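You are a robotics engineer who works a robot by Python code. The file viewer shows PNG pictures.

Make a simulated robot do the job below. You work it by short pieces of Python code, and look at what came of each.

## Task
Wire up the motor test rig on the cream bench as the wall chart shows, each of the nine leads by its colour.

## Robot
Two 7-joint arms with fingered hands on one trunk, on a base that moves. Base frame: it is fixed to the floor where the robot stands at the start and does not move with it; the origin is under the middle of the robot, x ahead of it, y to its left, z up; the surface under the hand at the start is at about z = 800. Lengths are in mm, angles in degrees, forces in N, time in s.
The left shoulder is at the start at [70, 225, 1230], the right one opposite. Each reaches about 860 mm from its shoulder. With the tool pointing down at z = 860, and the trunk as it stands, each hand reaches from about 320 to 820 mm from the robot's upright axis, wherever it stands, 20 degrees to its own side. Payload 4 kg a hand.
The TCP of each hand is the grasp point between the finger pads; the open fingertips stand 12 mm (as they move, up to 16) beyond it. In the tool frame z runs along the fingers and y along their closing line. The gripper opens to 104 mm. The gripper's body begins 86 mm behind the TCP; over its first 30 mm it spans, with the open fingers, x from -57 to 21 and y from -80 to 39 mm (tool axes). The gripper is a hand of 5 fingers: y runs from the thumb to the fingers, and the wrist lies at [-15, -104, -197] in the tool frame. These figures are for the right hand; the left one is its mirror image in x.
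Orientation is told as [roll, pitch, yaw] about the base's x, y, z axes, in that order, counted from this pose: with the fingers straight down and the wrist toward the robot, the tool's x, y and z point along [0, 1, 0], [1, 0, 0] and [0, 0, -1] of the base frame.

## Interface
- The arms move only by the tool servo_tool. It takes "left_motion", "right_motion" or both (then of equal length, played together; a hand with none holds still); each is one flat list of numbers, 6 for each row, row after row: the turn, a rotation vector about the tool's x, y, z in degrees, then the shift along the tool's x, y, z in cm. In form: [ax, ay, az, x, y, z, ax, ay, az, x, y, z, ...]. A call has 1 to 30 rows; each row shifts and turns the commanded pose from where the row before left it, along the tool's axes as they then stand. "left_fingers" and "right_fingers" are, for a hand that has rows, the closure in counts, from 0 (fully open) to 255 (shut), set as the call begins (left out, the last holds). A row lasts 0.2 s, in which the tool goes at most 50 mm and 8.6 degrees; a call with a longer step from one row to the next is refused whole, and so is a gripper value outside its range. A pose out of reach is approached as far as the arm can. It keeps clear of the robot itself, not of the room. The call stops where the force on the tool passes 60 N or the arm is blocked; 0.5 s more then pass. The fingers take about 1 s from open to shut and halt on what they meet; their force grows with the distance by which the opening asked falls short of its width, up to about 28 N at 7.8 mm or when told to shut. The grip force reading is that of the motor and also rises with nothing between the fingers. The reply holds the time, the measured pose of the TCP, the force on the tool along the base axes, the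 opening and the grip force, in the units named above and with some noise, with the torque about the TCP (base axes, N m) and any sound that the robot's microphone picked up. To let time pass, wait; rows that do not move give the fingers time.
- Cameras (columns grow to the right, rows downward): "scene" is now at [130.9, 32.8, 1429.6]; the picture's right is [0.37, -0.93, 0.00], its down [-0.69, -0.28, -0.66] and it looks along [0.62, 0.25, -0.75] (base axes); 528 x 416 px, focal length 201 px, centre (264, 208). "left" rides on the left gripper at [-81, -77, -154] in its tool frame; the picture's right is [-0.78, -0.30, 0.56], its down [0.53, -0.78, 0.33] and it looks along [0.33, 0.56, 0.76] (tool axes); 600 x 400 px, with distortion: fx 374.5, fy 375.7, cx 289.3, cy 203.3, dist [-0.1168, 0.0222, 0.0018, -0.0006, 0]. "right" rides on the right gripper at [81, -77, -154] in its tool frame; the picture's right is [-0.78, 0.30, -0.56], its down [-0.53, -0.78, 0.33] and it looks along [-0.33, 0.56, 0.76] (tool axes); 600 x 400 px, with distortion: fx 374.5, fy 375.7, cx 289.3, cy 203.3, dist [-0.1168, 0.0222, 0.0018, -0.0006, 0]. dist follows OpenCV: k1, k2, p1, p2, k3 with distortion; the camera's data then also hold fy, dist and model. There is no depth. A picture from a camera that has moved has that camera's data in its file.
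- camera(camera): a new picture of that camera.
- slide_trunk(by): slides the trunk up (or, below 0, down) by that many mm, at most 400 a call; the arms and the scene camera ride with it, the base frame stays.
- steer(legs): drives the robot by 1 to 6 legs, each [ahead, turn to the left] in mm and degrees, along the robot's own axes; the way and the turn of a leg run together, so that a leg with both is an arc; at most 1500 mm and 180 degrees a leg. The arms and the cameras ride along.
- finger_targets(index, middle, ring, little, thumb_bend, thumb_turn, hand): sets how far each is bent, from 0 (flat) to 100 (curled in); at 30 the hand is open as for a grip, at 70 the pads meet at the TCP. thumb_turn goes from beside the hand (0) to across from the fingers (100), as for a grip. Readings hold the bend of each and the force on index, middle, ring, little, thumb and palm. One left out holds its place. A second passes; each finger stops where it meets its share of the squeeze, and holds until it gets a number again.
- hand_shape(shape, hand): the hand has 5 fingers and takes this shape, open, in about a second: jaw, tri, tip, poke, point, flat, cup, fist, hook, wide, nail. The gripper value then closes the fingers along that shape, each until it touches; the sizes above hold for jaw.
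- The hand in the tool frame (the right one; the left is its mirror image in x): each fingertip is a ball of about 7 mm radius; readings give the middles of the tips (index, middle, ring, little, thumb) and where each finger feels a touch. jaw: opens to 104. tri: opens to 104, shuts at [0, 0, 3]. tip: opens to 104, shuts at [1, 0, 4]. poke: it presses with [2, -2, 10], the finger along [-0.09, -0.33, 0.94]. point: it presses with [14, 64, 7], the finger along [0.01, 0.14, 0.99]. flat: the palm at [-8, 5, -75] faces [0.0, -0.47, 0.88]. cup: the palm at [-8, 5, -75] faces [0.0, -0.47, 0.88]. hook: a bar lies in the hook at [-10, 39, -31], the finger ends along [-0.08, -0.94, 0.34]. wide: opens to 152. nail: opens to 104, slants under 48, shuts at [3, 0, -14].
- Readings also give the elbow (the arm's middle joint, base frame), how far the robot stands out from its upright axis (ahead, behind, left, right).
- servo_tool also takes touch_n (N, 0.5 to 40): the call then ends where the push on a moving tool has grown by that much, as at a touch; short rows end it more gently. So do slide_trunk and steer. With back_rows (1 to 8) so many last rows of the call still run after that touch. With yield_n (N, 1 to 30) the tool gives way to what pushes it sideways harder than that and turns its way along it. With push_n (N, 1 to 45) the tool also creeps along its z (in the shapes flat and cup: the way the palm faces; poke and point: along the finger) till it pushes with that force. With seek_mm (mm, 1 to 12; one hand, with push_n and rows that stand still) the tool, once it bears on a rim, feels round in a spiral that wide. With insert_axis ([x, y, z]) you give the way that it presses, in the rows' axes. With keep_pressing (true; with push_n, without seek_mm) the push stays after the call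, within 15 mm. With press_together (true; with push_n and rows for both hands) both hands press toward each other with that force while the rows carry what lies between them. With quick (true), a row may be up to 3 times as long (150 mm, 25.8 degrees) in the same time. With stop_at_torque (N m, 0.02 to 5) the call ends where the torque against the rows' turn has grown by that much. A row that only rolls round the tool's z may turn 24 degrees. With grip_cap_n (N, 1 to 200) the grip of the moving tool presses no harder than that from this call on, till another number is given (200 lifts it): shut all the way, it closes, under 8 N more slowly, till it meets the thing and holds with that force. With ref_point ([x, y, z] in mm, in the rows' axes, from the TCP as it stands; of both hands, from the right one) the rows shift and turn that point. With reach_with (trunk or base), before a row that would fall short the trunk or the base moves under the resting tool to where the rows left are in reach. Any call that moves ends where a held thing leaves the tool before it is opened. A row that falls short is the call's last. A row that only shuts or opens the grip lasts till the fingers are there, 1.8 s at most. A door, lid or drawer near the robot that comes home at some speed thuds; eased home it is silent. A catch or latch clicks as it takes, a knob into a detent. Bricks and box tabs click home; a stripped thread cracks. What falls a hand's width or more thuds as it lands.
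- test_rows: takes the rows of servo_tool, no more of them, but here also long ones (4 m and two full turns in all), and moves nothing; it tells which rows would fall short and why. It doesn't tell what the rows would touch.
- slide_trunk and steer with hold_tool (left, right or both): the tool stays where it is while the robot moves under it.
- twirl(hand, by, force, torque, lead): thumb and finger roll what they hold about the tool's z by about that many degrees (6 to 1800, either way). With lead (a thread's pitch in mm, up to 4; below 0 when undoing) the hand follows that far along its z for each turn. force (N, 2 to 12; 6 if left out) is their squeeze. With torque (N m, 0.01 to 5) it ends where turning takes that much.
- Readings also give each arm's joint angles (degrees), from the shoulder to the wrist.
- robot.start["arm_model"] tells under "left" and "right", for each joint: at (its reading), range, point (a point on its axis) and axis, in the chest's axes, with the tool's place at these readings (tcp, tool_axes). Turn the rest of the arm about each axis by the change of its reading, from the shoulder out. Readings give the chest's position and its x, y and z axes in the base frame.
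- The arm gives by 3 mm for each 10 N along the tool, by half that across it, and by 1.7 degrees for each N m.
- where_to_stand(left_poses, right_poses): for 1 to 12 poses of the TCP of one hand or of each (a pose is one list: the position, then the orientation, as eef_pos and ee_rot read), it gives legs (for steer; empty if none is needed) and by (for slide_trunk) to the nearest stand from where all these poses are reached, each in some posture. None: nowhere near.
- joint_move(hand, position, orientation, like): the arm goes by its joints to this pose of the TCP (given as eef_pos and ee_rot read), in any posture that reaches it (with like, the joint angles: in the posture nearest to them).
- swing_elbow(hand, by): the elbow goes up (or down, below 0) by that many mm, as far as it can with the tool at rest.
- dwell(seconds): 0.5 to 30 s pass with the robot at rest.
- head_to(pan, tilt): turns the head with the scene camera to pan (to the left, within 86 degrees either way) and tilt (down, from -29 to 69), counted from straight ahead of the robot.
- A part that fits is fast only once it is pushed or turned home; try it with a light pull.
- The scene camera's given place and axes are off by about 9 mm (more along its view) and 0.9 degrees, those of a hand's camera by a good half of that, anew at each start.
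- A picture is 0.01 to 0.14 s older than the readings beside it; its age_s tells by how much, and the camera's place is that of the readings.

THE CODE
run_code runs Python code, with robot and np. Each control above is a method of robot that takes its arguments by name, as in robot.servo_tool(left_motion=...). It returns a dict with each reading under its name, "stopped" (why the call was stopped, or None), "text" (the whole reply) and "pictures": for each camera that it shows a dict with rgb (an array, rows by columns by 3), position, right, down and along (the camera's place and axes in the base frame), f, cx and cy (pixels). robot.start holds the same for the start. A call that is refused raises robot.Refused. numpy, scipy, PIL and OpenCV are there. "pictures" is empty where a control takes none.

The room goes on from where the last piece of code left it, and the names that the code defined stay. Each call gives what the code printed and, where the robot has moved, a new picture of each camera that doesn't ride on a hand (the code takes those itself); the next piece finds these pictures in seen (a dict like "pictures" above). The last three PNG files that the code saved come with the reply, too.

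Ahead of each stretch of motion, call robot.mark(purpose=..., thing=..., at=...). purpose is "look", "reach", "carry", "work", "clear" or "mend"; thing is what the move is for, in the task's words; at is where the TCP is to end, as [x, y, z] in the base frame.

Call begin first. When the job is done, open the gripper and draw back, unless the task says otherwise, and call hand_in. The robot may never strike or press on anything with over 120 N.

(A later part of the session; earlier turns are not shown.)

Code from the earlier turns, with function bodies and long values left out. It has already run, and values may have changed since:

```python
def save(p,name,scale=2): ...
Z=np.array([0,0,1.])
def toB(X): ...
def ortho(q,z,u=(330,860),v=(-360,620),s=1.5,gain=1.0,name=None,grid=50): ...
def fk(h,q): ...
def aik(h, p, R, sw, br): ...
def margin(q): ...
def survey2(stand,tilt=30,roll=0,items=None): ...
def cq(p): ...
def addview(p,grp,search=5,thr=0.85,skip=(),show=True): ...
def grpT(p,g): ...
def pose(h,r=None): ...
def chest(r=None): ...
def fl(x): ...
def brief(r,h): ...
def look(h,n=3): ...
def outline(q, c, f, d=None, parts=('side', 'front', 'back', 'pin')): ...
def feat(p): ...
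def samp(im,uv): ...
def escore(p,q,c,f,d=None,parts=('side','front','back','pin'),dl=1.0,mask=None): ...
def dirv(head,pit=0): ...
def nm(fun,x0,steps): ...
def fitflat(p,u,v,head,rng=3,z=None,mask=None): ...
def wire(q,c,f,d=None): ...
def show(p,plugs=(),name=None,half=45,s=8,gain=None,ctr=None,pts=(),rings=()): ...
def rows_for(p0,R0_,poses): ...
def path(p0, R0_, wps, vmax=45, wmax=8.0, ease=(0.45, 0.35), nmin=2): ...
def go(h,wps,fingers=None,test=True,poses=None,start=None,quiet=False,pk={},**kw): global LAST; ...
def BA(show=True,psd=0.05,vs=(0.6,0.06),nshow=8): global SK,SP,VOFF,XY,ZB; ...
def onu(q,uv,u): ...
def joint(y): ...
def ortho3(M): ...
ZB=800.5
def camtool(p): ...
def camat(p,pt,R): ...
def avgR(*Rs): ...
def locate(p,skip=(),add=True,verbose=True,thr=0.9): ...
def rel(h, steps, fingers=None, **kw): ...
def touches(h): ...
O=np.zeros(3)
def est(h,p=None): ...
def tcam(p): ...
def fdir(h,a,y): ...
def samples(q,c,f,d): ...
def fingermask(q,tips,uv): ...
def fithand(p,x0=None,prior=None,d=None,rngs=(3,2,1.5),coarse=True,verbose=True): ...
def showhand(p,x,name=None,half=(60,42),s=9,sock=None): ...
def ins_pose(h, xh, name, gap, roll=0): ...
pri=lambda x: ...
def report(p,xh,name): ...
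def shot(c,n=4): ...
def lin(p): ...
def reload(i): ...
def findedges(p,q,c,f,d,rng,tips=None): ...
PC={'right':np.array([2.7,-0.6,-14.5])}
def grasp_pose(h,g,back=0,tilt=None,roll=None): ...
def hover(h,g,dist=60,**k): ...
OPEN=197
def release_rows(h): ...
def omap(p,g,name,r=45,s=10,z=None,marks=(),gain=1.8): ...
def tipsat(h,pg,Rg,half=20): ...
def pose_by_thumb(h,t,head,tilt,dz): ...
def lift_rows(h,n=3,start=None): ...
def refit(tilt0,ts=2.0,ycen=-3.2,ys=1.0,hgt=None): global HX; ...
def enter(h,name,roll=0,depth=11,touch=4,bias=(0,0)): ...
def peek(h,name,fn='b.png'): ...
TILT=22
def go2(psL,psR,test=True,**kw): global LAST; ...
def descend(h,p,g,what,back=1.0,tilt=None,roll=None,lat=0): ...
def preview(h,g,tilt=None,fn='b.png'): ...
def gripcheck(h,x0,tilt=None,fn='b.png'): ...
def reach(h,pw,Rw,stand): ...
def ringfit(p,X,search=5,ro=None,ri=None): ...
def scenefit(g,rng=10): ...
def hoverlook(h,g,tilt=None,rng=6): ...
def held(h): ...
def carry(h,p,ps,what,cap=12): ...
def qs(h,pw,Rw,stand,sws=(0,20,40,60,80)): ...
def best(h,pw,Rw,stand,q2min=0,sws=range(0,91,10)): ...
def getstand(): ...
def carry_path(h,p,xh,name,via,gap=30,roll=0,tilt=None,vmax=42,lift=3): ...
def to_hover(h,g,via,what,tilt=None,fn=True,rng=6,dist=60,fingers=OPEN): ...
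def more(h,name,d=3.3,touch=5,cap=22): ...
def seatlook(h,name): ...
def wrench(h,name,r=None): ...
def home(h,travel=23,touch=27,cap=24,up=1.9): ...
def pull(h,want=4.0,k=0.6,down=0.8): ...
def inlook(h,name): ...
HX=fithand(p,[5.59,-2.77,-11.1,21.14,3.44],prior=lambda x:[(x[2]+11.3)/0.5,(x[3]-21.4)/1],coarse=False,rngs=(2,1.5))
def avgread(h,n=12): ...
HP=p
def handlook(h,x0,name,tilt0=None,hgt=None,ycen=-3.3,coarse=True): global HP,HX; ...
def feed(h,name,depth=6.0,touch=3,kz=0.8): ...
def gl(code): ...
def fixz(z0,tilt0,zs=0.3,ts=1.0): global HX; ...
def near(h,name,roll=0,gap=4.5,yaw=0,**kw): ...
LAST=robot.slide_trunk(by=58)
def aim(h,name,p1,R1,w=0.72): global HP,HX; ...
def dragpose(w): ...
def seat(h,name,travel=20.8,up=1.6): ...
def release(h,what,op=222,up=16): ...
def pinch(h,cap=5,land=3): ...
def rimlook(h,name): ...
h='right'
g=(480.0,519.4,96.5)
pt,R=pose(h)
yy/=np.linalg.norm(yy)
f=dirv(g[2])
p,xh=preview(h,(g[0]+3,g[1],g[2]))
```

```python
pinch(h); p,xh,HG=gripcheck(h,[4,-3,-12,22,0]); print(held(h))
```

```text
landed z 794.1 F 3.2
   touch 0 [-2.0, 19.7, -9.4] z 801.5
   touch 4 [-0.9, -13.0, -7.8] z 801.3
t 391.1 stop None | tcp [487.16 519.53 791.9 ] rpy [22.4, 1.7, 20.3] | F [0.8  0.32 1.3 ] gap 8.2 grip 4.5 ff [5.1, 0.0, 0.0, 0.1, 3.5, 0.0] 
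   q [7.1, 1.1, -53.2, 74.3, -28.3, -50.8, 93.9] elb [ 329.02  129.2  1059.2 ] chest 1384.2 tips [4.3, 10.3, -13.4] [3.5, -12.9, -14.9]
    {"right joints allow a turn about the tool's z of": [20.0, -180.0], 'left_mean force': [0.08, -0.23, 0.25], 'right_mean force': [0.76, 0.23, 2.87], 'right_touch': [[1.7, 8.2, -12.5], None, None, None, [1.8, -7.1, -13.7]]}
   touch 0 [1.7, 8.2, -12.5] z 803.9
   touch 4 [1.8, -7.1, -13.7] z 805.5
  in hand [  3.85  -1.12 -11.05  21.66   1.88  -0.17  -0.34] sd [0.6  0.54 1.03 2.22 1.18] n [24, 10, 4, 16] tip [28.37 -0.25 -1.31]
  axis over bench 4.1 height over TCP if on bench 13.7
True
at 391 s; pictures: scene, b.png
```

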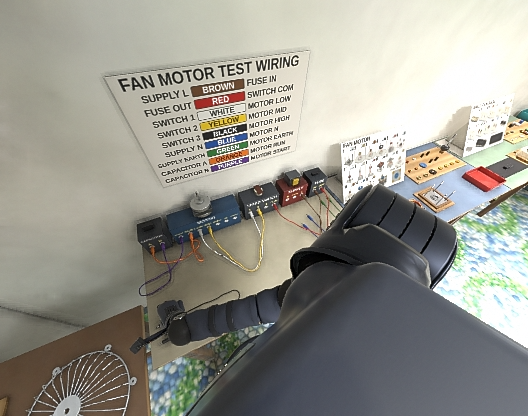

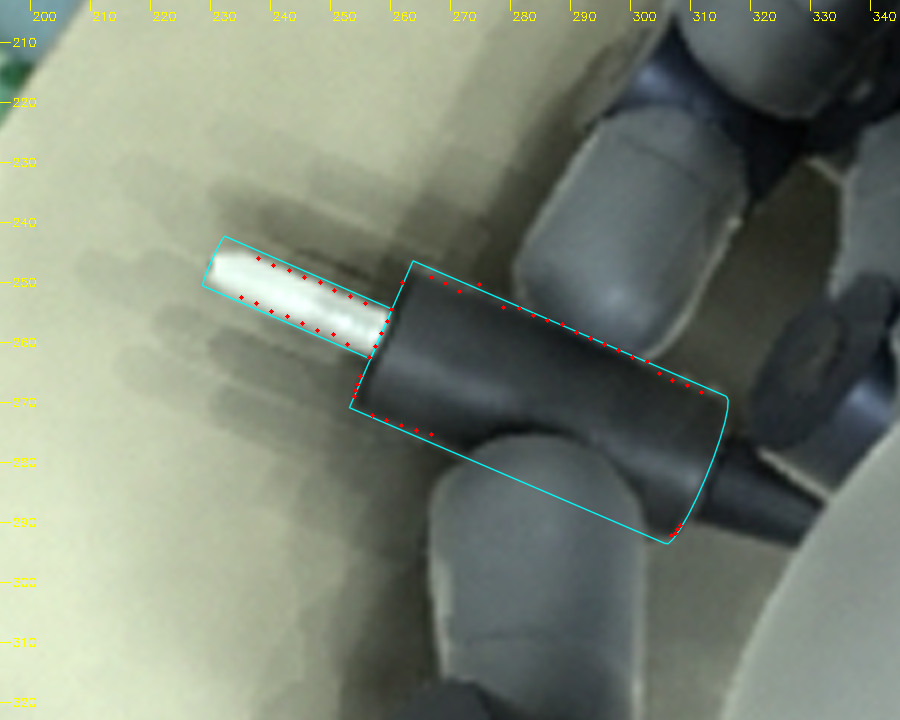

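```python
name='S3'; what='black lead, first plug'
ps=carry_path(h,p,xh,name,[(545,490,880,60,2),(620,350,900,10,2),(665,120,895,-5,2)],roll=2,vmax=44,gap=26)
for q_,R_ in ps[::3]: print(toB(q_))
```

```text
25 every row is in reach
[487.22 519.95 798.67]
[491.41 518.81 822.1 ]
[525.5  502.56 866.44]
[564.21 470.33 887.47]
[599.8  401.62 897.97]
[633.24 300.11 899.68]
[654.62 171.15 896.98]
[675.69  45.21 875.08]
[723.69   2.78 837.47]
at 391 s; pictures: scene
```

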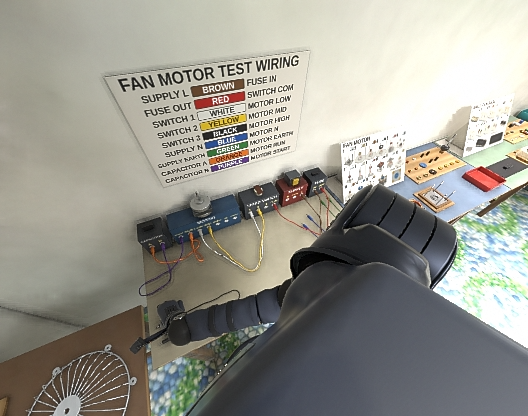

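```python
carry(h,p,ps,what); print(held(h)); p,xh=handlook(h,xh,name,hgt=HG-0.3)
```

```text
t 396.6 stop None | tcp [721.98   2.32 835.6 ] rpy [22.1, 1.8, -74.9] | F [ 0.46  0.2  -0.4 ] gap 6.6 grip 5.7 ff [7.0, 0.1, 0.0, 0.0, 6.9, 0.0] 
   q [-1.5, 29.0, -8.0, 83.2, -12.2, -81.6, 132.8] elb [ 361.78  -38.65 1091.6 ] chest 1383.8 tips [3.9, 9.1, -14.4] [3.1, -12.6, -15.3]
    {"right joints allow a turn about the tool's z of": [180.0, -110.0], 'right_touch': [[3.7, 4.1, -12.5], None, None, None, [1.9, -6.5, -13.8]]}
   rows 25 miss [-1.71 -0.46 -1.87] [-0.18 -0.09 -0.42]
   touch 0 [3.7, 4.1, -12.5] z 848.4
   touch 4 [1.9, -6.5, -13.8] z 849.3
True
  rings ['S3', 'SN', 'SE'] shift [ 0.72 -0.19  0.06] rot [ 0.01  0.   -0.03] res 0.13
  in hand [  4.35  -2.11 -10.78  19.9    0.71  -0.11  -0.29] sd [0.66 0.56 1.09 2.47 1.19] n [18, 15, 8, 14] tip [29.18 -1.79 -1.8 ]
  in hand [  4.77  -2.48 -11.54  19.53   0.44  -0.14  -0.28] sd [0.33 0.29 0.56 1.39 0.73] n [18, 15, 8, 14] tip [29.65 -2.27 -2.71]
  tip-socket (u,v,z) [-26.83   0.85  -0.07] yaw 0.9 pitch 2.5
at 397 s; pictures: scene, a.png
```

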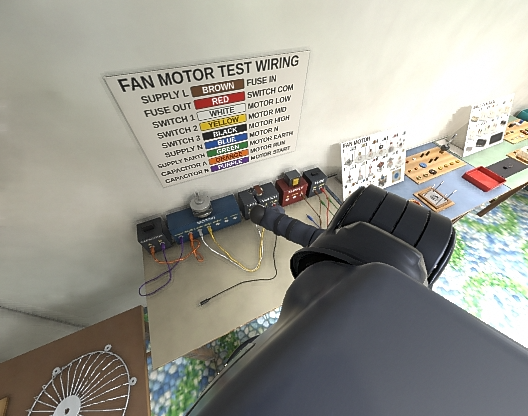

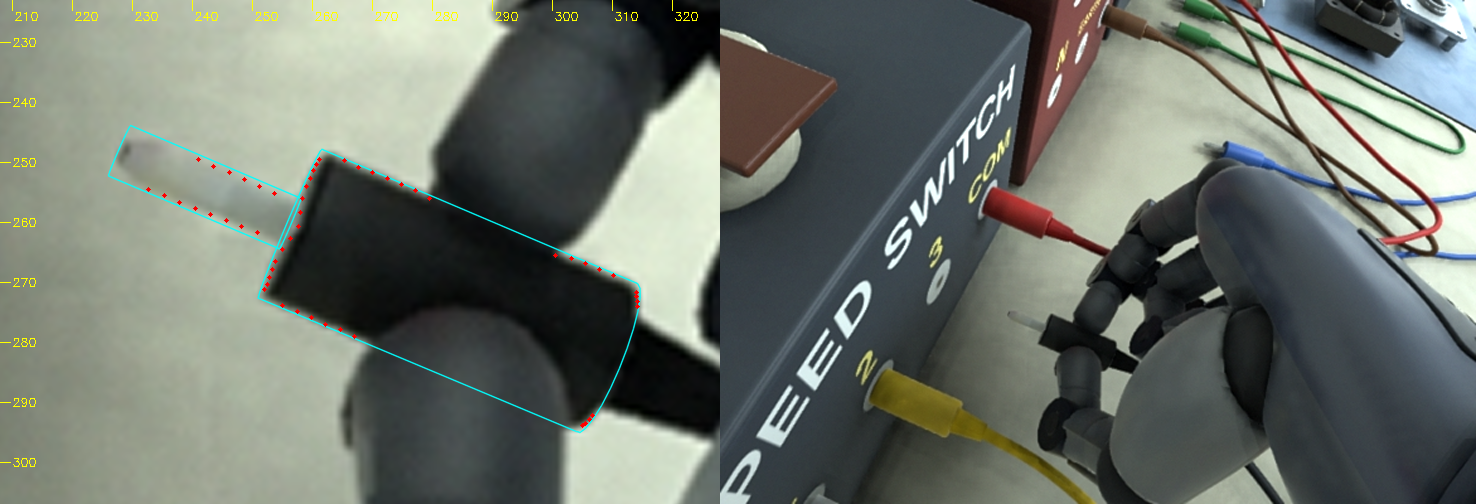

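```python
print(fixz(-11.7,21.5,0.25,0.6))
robot.mark(purpose='work',thing='black lead into SWITCH 3',at=fl(ins_pose(h,HX,name,-13.6,2)[0]))
d=near(h,name,roll=2); touches(h)
```

```text
in hand [  4.62  -2.46 -11.56  21.25   1.19  -0.14  -0.3 ] sd [0.14 0.14 0.24 0.58 0.48] n [18, 15, 8, 14] tip [29.22 -1.91 -2.  ]
[  4.62  -2.46 -11.56  21.25   1.19]
t 398.0 stop None | tcp [743.58   3.56 838.1 ] rpy [21.1, 2.2, -75.0] | F [-0.46 -0.2  -1.3 ] gap 6.6 grip 5.3 ff [3.9, 0.0, 0.0, 0.1, 4.0, 0.1] 
   q [2.8, 28.9, -8.0, 78.8, -10.9, -80.9, 130.3] elb [ 383.17  -28.09 1097.6 ] chest 1383.8 tips [3.9, 9.1, -14.4] [3.1, -13.5, -14.6]
    {"right joints allow a turn about the tool's z of": [160.0, -110.0], 'right_touch': [[3.1, 4.6, -11.8], None, None, None, [2.3, -7.5, -13.2]]}
  readings-commanded [-0.53  1.87  0.86] ring (array([1.17, 1.48]), np.float64(0.85)) shift [ 0.68 -0.31  0.2 ]
  in hand [  4.67  -2.75 -11.44  21.08   1.58  -0.14  -0.38] sd [0.12 0.13 0.22 0.48 0.45] n [18, 15, 8, 15] tip [29.29 -2.03 -1.94]
  tip-socket (u,v,z) [-4.11  1.19  0.75] yaw -0.3 pitch 0.0
   touch 0 [3.1, 4.6, -11.8] z 850.0
   touch 4 [2.3, -7.5, -13.2] z 851.5
at 398 s; pictures: scene, b.png
```

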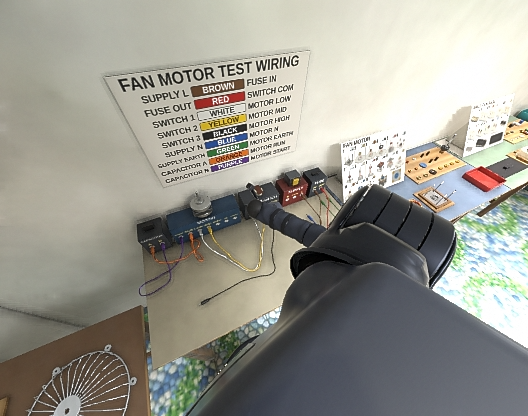

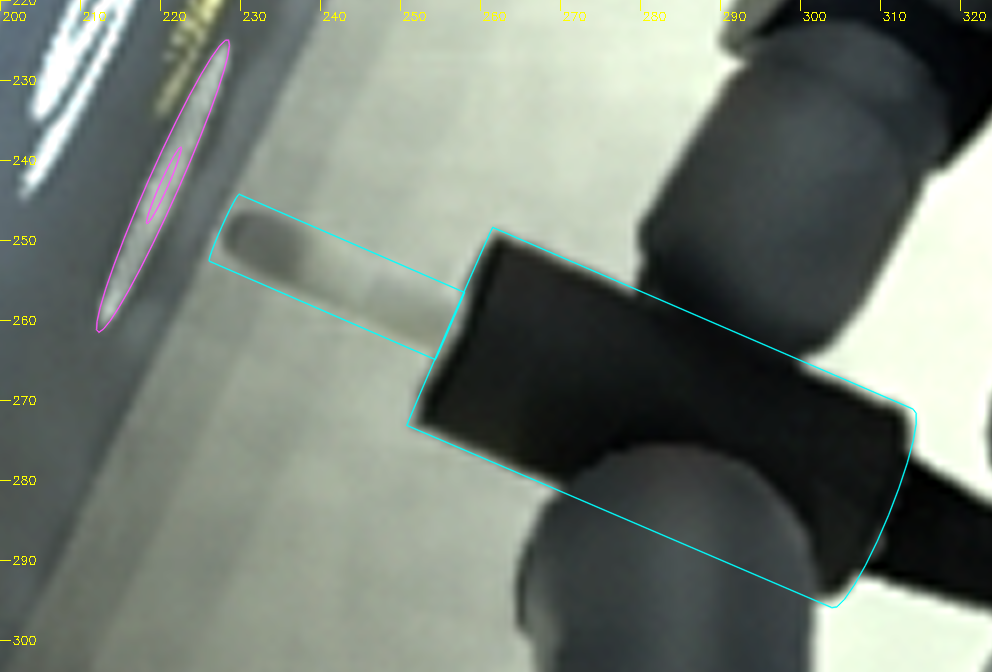

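```python
dd,slip=feed(h,name,touch=2.5,kz=0.45)
```

```text
tip-socket (u,v,z) [-4.11  1.19  0.75] yaw -0.3 pitch 0.0
t 399.9 stop stopped in row 7 (right hand): the force on the tool changed by as much as was asked; the commanded pose now lies on the row's line, as far along as the tool got | tcp [751.73   3.64 838.5 ] rpy [21.1, 2.1, -75.0] | F [ 0.39  0.32 -0.1 ] gap 5.8 grip 7.1 ff [6.6, 0.0, 0.1, 0.0, 6.0, 0.0] 
   q [3.9, 28.8, -8.0, 77.5, -11.0, -80.6, 129.8] elb [ 390.58  -26.39 1094.6 ] chest 1383.8 tips [3.9, 9.1, -14.4] [3.1, -13.5, -14.6]
    {"right joints allow a turn about the tool's z of": [150.0, -360.0], 'stopped in row 7 (right hand)': "the force on the tool changed by as much as was asked; the commanded pose now lies on the row's line, as far along as the tool got", 'right_touch': [[4.2, 3.7, -9.4], None, None, None, [2.6, -6.4, -12.9]]}
   rows 7 miss [-1.96  1.13  0.8 ] [-0.1  -0.03 -0.  ]
   touch 0 [4.2, 3.7, -9.4] z 848.6
   touch 4 [2.6, -6.4, -12.9] z 851.7
  F [ 0.39  0.32 -0.1 ] T about TCP [ 0.01 -0.01  0.01] about the pin [ 0.01 -0.02  0.  ] tcp-socket [-23.75   0.17 -10.69]
  in hand [  4.47  -2.73 -10.9   20.44   1.84  -0.13  -0.31] sd [0.23 0.22 0.42 0.9  0.58] n [18, 15, 8, 14] tip [29.19 -1.88 -1.68]
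  tip-socket (u,v,z) [2.54 1.83 1.51] yaw -0.5 pitch 0.6
  slip in hand -0.0
at 400 s; pictures: scene, b.png
```

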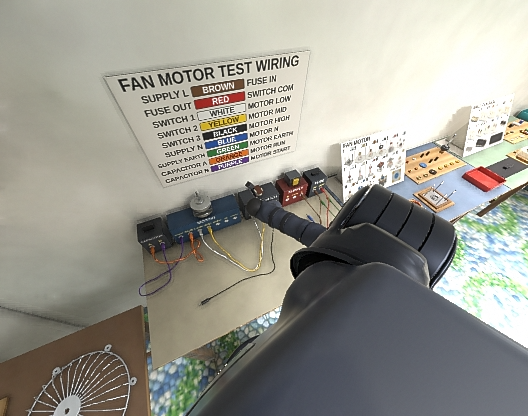

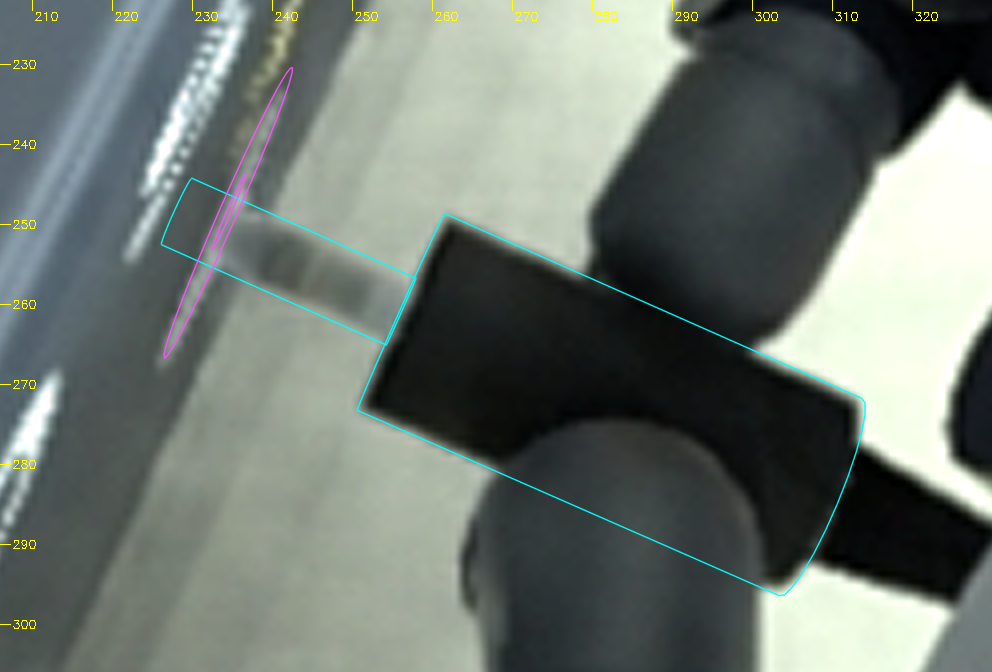

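```python
ok=seat(h,name,21.3,0.9); print(ok)
```

```text
grip 24.8
   touch 0 [1.8, 3.8, -8.2] z 845.6
   touch 4 [2.8, -7.0, -11.5] z 849.4
  F [-3.89  1.77  1.4 ] T about TCP [-0.09 -0.03 -0.01] about the pin [-0.07  0.05 -0.06] tcp-socket [-23.36  -0.75 -11.79]
t 403.3 stop None | tcp [765.31   1.07 838.6 ] rpy [20.9, 2.0, -75.1] | F [-18.71   1.35   3.6 ] gap 4.8 grip 23.7 ff [25.1, 0.0, 0.1, 0.0, 28.1, 0.1] 
   q [7.5, 28.5, -8.2, 73.0, -10.9, -79.3, 128.4] elb [ 402.14  -20.76 1098.5 ] chest 1384.5 tips [4.3, 8.5, -13.9] [0.5, -11.5, -15.0]
    {"right joints allow a turn about the tool's z of": [120.0, -360.0], 'heard': 'snap', 'right_touch': [[1.9, 4.6, -9.7], None, None, None, [1.0, -6.5, -11.4]]}
   rows 10 miss [-8.12 -1.65  0.3 ] [0.02 0.32 0.11]
   touch 0 [1.9, 4.6, -9.7] z 848.2
   touch 4 [1.0, -6.5, -11.4] z 849.8
  F [-18.71   1.35   3.6 ] T about TCP [-0.06 -0.17 -0.02] about the pin [-0.06  0.08 -0.08] tcp-socket [-10.18  -2.4  -10.59]
t 404.7 stop None | tcp [764.13   3.   839.9 ] rpy [21.2, 2.1, -74.8] | F [4.22 0.01 2.5 ] gap 3.9 grip 24.0 ff [24.0, 0.0, 0.1, 0.0, 25.5, 0.0] 
   q [6.0, 28.5, -7.8, 75.0, -11.2, -79.5, 128.7] elb [ 399.78  -19.87 1096.5 ] chest 1384.7 tips [3.8, 8.1, -12.4] [1.7, -12.1, -14.3]
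    {"right joints allow a turn about the tool's z of": [140.0, -360.0], 'left_mean force': [-0.03, 0.26, -0.06], 'right_mean force': [3.62, 0.69, 2.29], 'right_touch': [[2.9, 4.2, -10.2], None, None, None, [1.6, -6.6, -10.8]]}
   rows 6 miss [13.13  1.93  2.1 ] [ 0.17 -0.26  0.29]
  pull 3.7 N
True
at 405 s; pictures: scene, b.png, a.png
```

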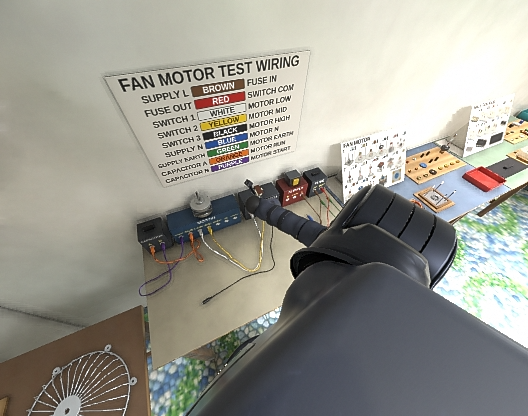

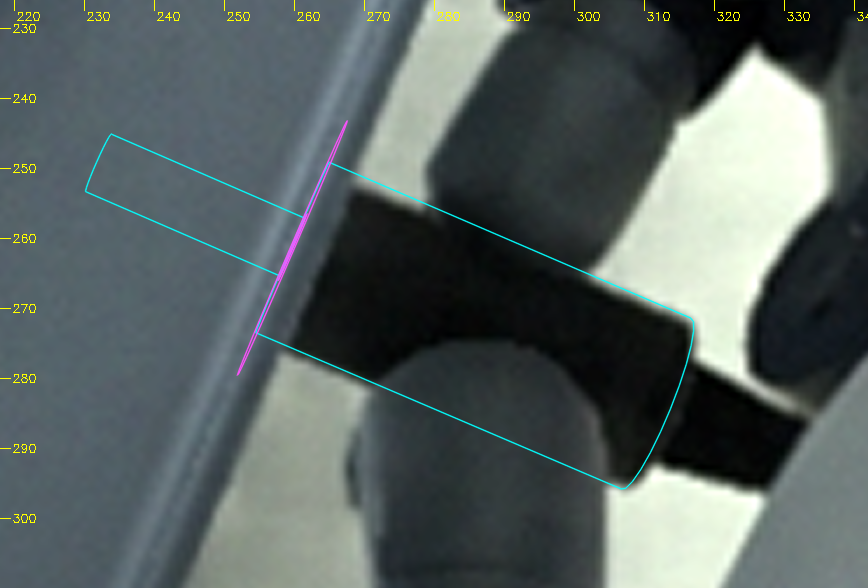

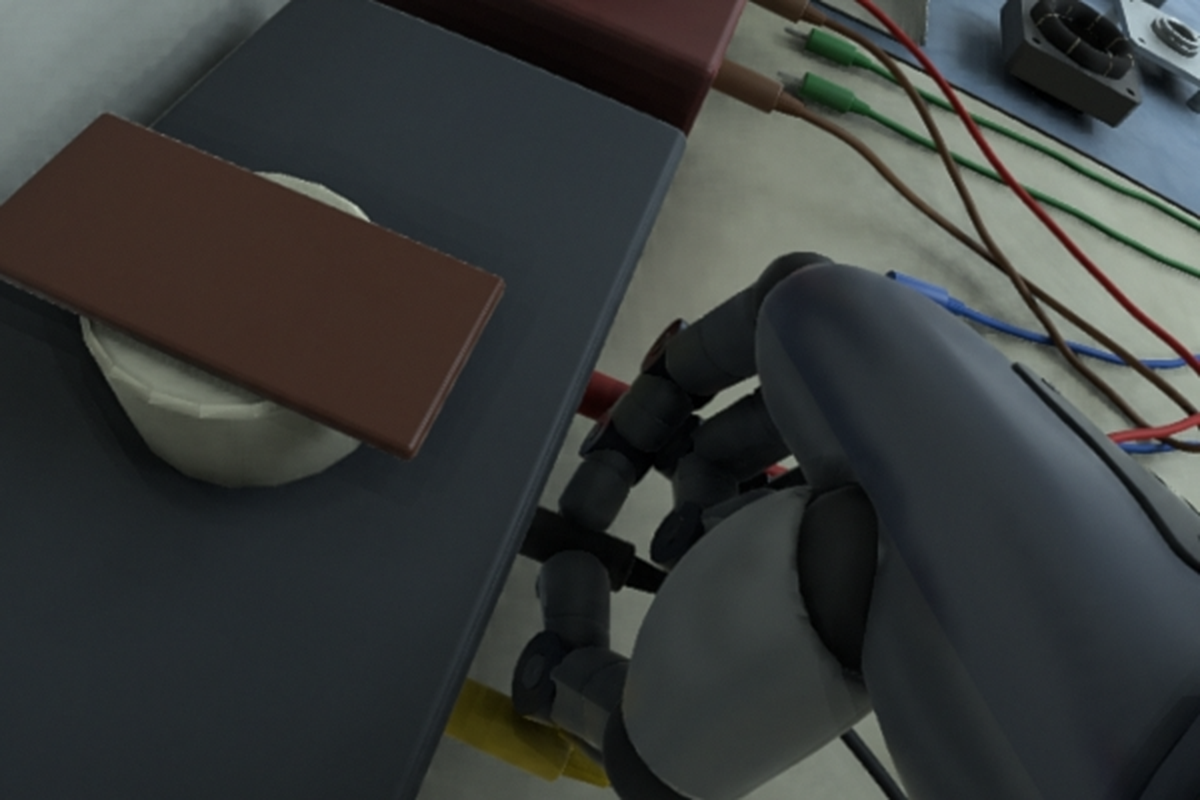

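```python
release(h,what)
ps_=shot('scene',6)
ortho(cq(ps_),ZB+5,u=(380,700),v=(100,520),s=3,name='a.png')
```

```text
t 406.1 stop None | tcp [758.03   4.17 852.6 ] rpy [21.1, 2.3, -75.0] | F [-0.02 -0.92  0.1 ] gap 14.2 grip 0.1 ff [0.1, 0.0, 0.0, 0.0, 0.0, 0.0] 
   q [4.6, 29.1, -6.8, 79.1, -10.5, -82.3, 127.8] elb [ 392.29  -27.83 1095.3 ] chest 1384.7 tips [3.1, 14.7, -14.4] [2.1, -15.0, -15.1]
    {"right joints allow a turn about the tool's z of": [150.0, -360.0]}
   rows 4 miss [-3.2   1.26 -4.33] [ 0.17  0.15 -0.2 ]
at 406 s; pictures: scene, a.png
```

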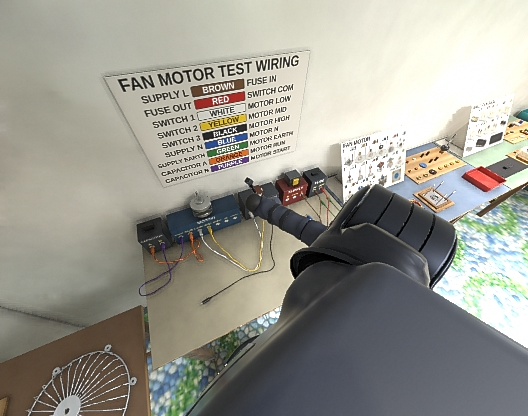

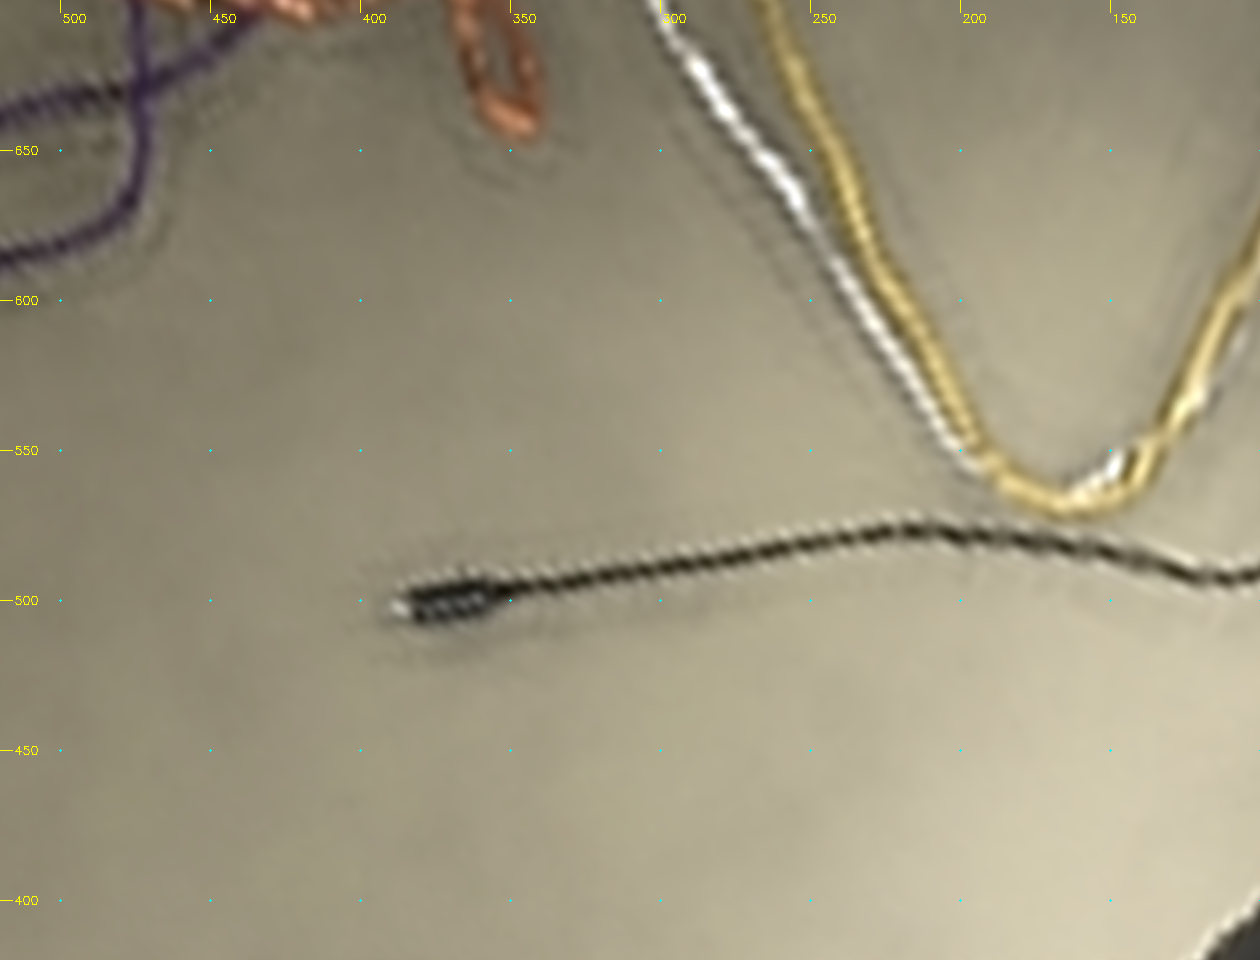

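```python
g=(499,370,98); what='black lead, second plug'
p,g=to_hover(h,g,[(738,8,882,2,1),(665,110,900,28),(560,265,880,78)],what,rng=7,dist=55,fingers=OPEN)
```

```text
t 409.5 stop None | tcp [502.1  350.75 849.7 ] rpy [21.8, 0.0, 21.8] | F [-0.03  0.32 -0.3 ] gap 23.5 grip 0.1 ff [0.0, 0.1, 0.0, 0.0, 0.0, 0.0] 
   q [-4.1, 31.2, -51.0, 108.3, -19.6, -53.9, 92.3] elb [ 347.77  -46.36 1094.3 ] chest 1384.4 tips [1.5, 19.3, -15.1] [1.9, -19.5, -14.9]
    {"right joints allow a turn about the tool's z of": [90.0, -330.0]}
   rows 15 miss [ 0.05 -1.83  3.14] [-0.19 -0.07  0.17]
  rings ['HIGH', 'MN'] shift [-0.35 -0.69 -0.24] rot [ 0.    0.02 -0.05] res 0.13
  plug [499.18 369.9   99.9 ] 1.42
at 410 s; pictures: scene, a.png
```

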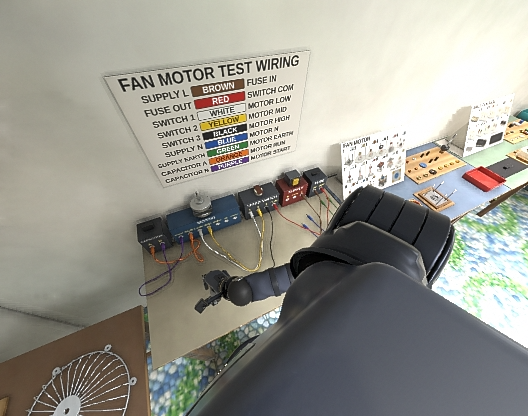

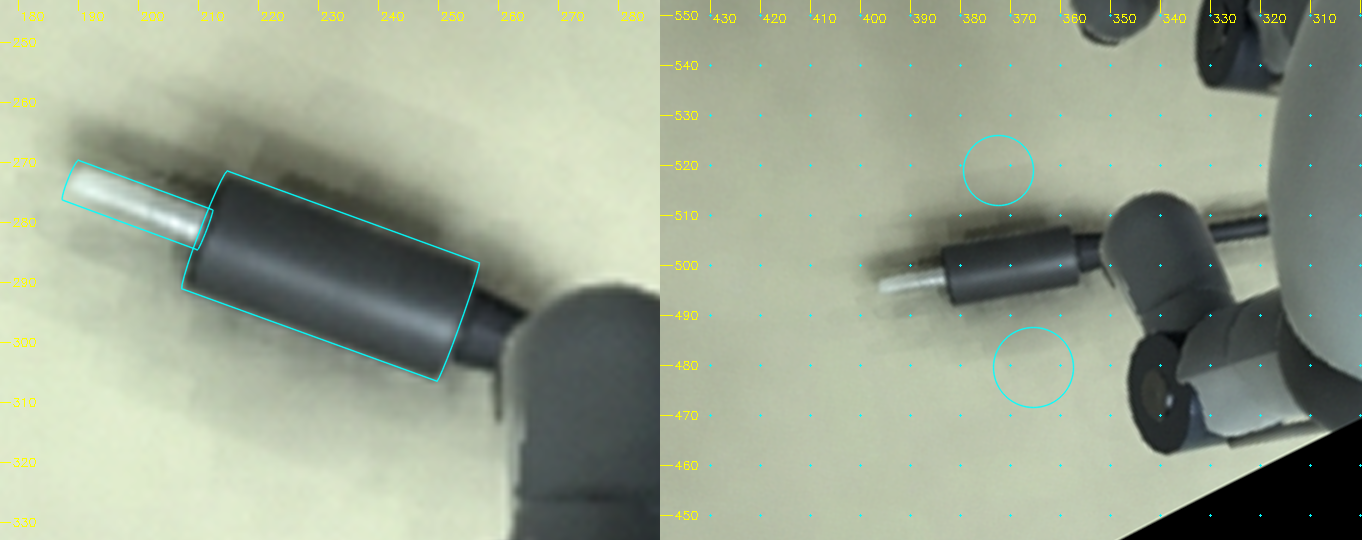

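```python
g=(g[0],g[1],99.0)
pg,Rg=descend(h,p,g,what,back=2.2)
p,xh=preview(h,g,fn='a.png')
pt,R=p['est']; d=pt+R@xh[:3]-(pt+R@PC[h]); f=R@fdir(h,xh[3],xh[4])
if abs(d@R[:,1])<4 and 0<d@f<5 and not any(LAST.get(h+'_touch') or []):
    pinch(h); p,xh,HG=gripcheck(h,[4,-3,-12,22,0]); print(held(h))
```

```text
t 410.9 stop None | tcp [499.48 371.35 796.7 ] rpy [21.9, 0.2, 22.3] | F [ 0.34  0.54 -0.2 ] gap 23.5 grip 0.0 ff [0.0, 0.1, 0.0, 0.0, 0.0, 0.0] 
   q [-3.1, 24.7, -51.3, 95.4, -24.2, -46.5, 94.4] elb [ 335.72  -16.69 1078.4 ] chest 1384.4 tips [1.5, 19.3, -15.1] [1.9, -19.5, -14.9]
    {"right joints allow a turn about the tool's z of": [90.0, -330.0]}
   rows 5 miss [-0.18  0.63 -0.37] [-0.17  0.15 -0.33]
  rings ['HIGH'] shift [-0.02 -0.24  0.22] rot [-0.   -0.02 -0.02] res 0.06
  in hand [ 2.39 -0.45 -9.2  21.6  -0.61 -0.06 -0.58] sd [0.15 0.14 0.27 0.9  0.53] n [39, 15, 4, 16] tip [26.93 -0.73  0.52]
  plug from pinch centre: along 1.7, side(+index) 0.2, tips above touch 1.2
  landed z 794.2 F 4.5
   touch 0 [-2.1, 16.8, -8.2] z 801.0
   touch 4 [-1.5, -21.5, -6.7] z 799.9
t 413.3 stop None | tcp [500.22 370.55 793.8 ] rpy [21.9, 0.1, 22.3] | F [1.57 0.54 2.4 ] gap 6.8 grip 5.2 ff [5.4, 0.0, 0.1, 0.0, 4.5, 0.0] 
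   q [-3.2, 24.4, -51.2, 94.6, -24.8, -45.9, 94.7] elb [ 333.38  -11.49 1077.5 ] chest 1384.6 tips [5.1, 9.0, -14.1] [3.3, -12.7, -15.2]
    {"right joints allow a turn about the tool's z of": [80.0, -330.0], 'left_mean force': [-0.01, -0.05, 0.36], 'right_mean force': [-0.07, -0.15, 2.97], 'right_touch': [[2.8, 6.5, -12.5], None, None, None, [2.1, -7.9, -12.6]]}
   touch 0 [2.8, 6.5, -12.5] z 806.4
   touch 4 [2.1, -7.9, -12.6] z 806.3
  in hand [  2.09  -1.14 -10.34  22.56  -1.16  -0.14  -0.5 ] sd [0.59 0.55 1.04 2.06 1.01] n [19, 15, 4, 16] tip [26.47 -1.67 -0.21]
  axis over bench 3.6 height over TCP if on bench 12.8
True
at 413 s; pictures: scene, a.png, b.png
```

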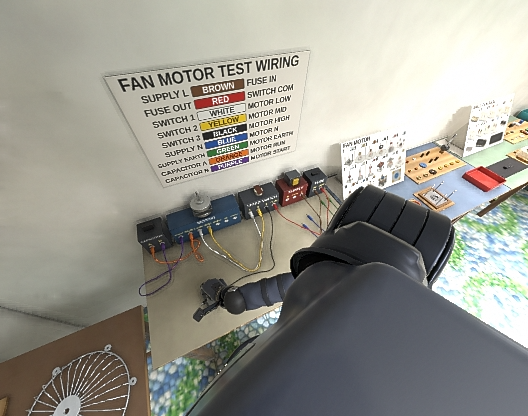

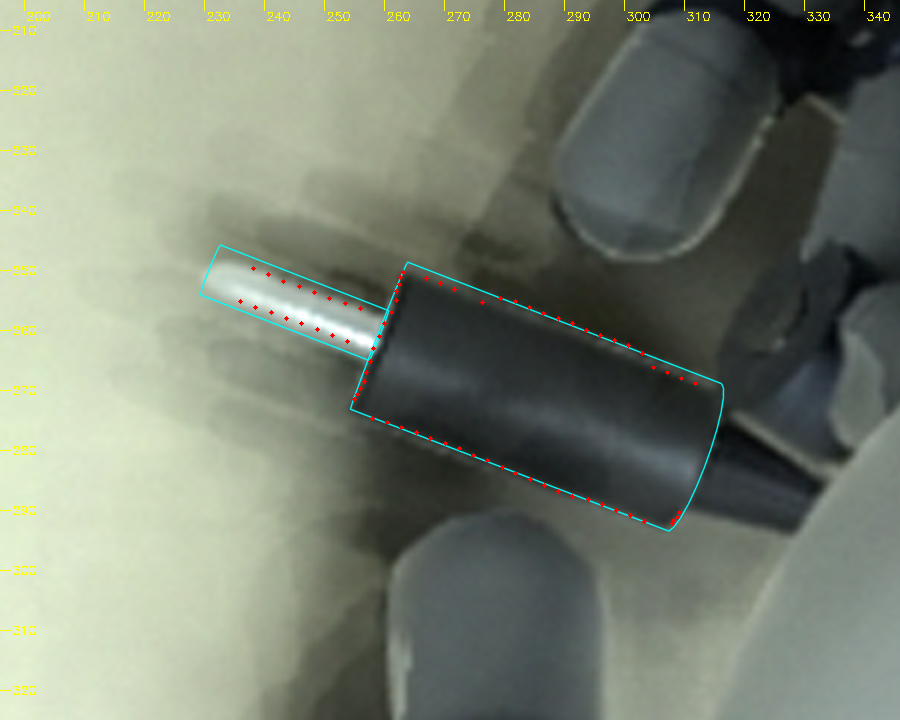

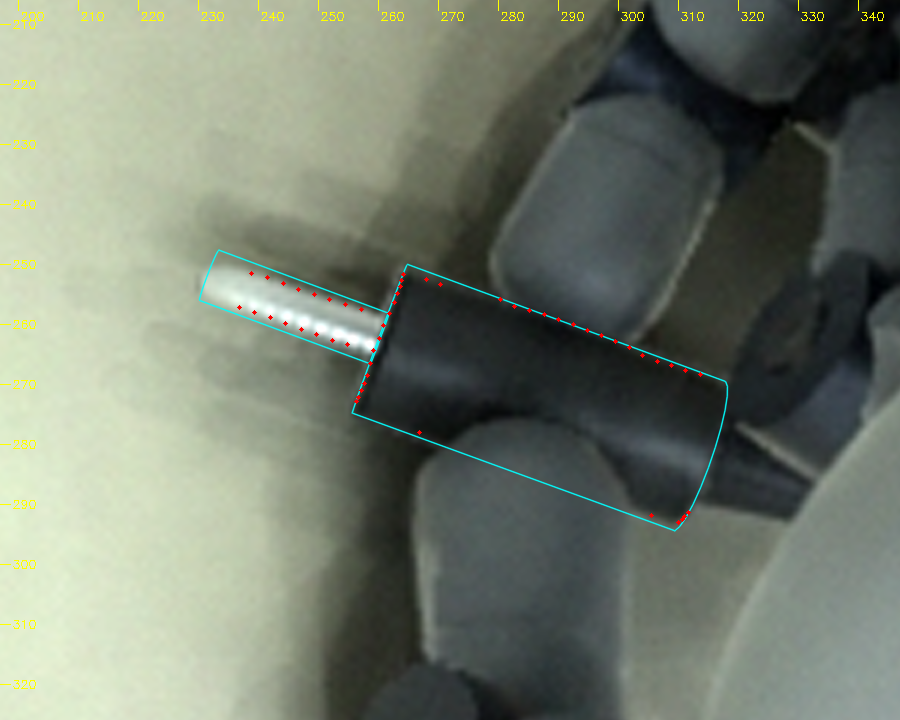

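```python
name='HIGH'
ps=carry_path(h,p,xh,name,[(535,350,860,75,1),(615,285,885,28,3)],roll=5,vmax=42,gap=26)
for q_,R_ in ps[::3]: print(toB(q_))
carry(h,p,ps,what); print(held(h)); p,xh=handlook(h,xh,name,hgt=HG-0.3)
```

```text
19 every row is in reach
[500.15 370.35 799.51]
[503.81 368.51 822.45]
[534.41 350.38 859.66]
[568.88 322.35 876.77]
[609.35 288.89 884.9 ]
[666.83 250.19 864.58]
[724.99 237.48 838.75]
t 417.6 stop None | tcp [725.2  240.47 834.9 ] rpy [21.5, 5.0, -77.0] | F [ 0.34 -0.29  0.5 ] gap 5.5 grip 5.3 ff [5.9, 0.0, 0.0, 0.0, 5.9, 0.0] 
   q [18.3, 3.5, -16.7, 66.7, -28.2, -91.6, 139.7] elb [ 403.29  138.46 1077.8 ] chest 1385.0 tips [3.8, 8.3, -13.8] [3.3, -12.7, -15.2]
    {"right joints allow a turn about the tool's z of": [80.0, -360.0], 'right_touch': [[2.8, 4.2, -12.2], None, None, None, [2.8, -6.7, -12.6]]}
   rows 19 miss [ 0.2   2.99 -3.85] [-0.09  0.39  0.57]
   touch 0 [2.8, 4.2, -12.2] z 846.9
   touch 4 [2.8, -6.7, -12.6] z 848.2
True
  rings ['HIGH', 'MN', 'ME'] shift [ 1.28 -0.52  0.57] rot [-0.   -0.   -0.01] res 0.11
  in hand [  3.36  -2.44 -11.68  20.55  -2.32  -0.08  -0.3 ] sd [0.71 0.6  1.15 2.35 1.11] n [16, 15, 8, 14] tip [28.06 -3.51 -2.42]
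  in hand [  3.4   -2.46 -11.75  20.72  -2.19  -0.08  -0.23] sd [0.33 0.29 0.55 1.32 0.68] n [16, 15, 8, 12] tip [28.08 -3.47 -2.41]
  tip-socket (u,v,z) [-23.85   3.51  -0.38] yaw 1.4 pitch 0.9
at 418 s; pictures: scene, a.png
```

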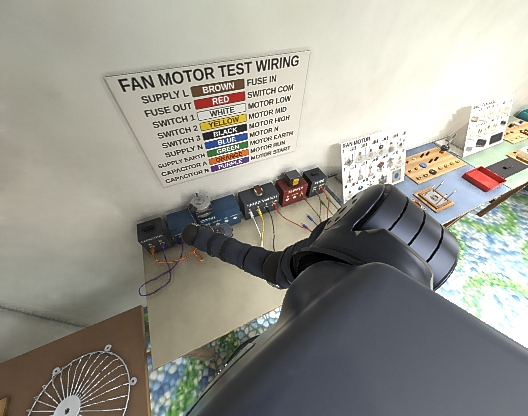

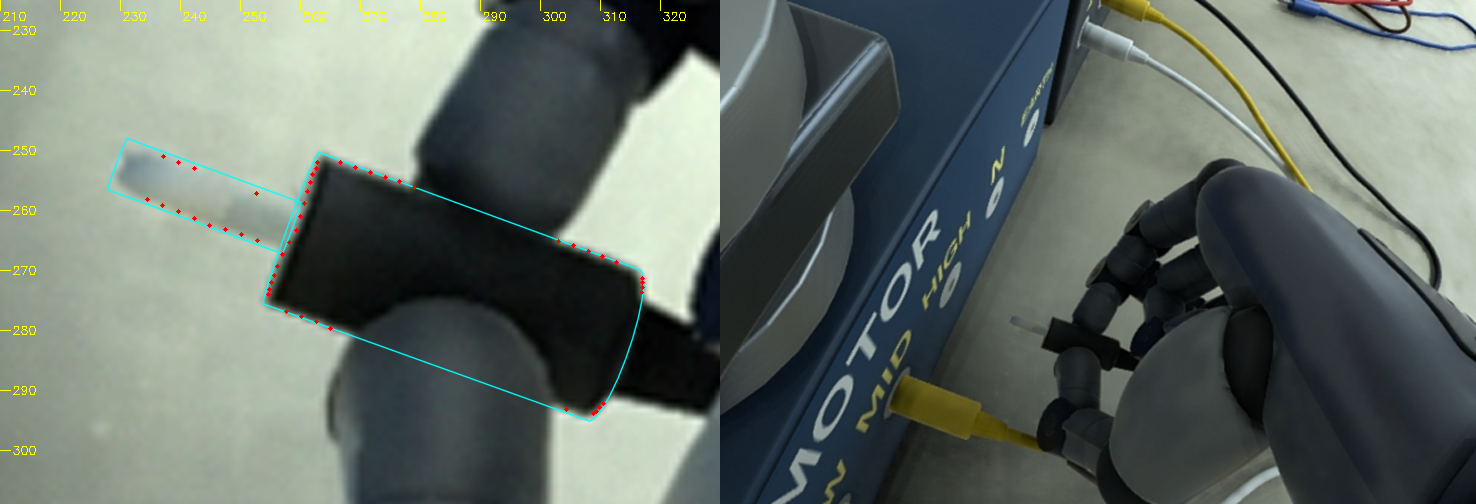

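```python
print(fixz(-11.6,22.0,0.25,0.5))
for nm_,ro in (('HIGH',5),('MID',5),('MN',5),('ME',5)):
    pe,Re=ins_pose(h,HX,nm_,-14.5,ro); print(nm_,toB(pe),'cam',toB(pe+Re@np.array([81,-77,-154.])))
print(toB(cq(p)['position']))
robot.mark(purpose='work',thing='black lead into MOTOR HIGH',at=fl(ins_pose(h,HX,name,-13.6,5)[0]))
d=near(h,name,roll=5); touches(h); save(HP,'a.png',2)
```

```text
in hand [  3.22  -2.34 -11.55  21.91  -1.78  -0.08  -0.29] sd [0.14 0.14 0.23 0.48 0.43] n [16, 15, 8, 14] tip [27.7  -3.16 -1.71]
[  3.22  -2.34 -11.55  21.91  -1.78]
HIGH [764.84 236.41 837.11] cam [ 784.91  297.45 1016.21]
MID [764.84 276.43 837.11] cam [ 784.91  337.47 1016.21]
MN [764.84 196.4  837.11] cam [ 784.91  257.44 1016.21]
ME [764.84 156.38 837.11] cam [ 784.91  217.42 1016.21]
[ 742.05  295.58 1007.11]
t 418.9 stop None | tcp [745.77 235.79 837.8 ] rpy [21.9, 5.2, -78.2] | F [ 0.49 -0.12  0.1 ] gap 5.5 grip 5.6 ff [5.0, 0.0, 0.0, 0.0, 5.0, 0.1] 
   q [21.1, 3.6, -15.7, 62.7, -28.0, -90.1, 140.3] elb [ 413.66  143.04 1083.5 ] chest 1385.0 tips [4.4, 9.3, -13.7] [3.3, -12.7, -15.2]
    {"right joints allow a turn about the tool's z of": [140.0, -360.0], 'right_touch': [[2.7, 3.9, -11.7], None, None, None, [2.8, -7.1, -13.1]]}
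  readings-commanded [-1.45 -1.25  0.59] ring (array([-0.36, -0.18]), np.float64(0.87)) shift [-0.16  0.01 -0.02]
  in hand [  3.43  -2.43 -11.39  21.8   -2.72  -0.09  -0.29] sd [0.12 0.13 0.21 0.47 0.42] n [16, 15, 8, 12] tip [27.92 -3.69 -1.6 ]
  tip-socket (u,v,z) [-5.47 -0.41  0.49] yaw 0.9 pitch 0.3
   touch 0 [2.7, 3.9, -11.7] z 849.3
   touch 4 [2.8, -7.1, -13.1] z 851.6
at 419 s; pictures: scene, b.png, a.png
```

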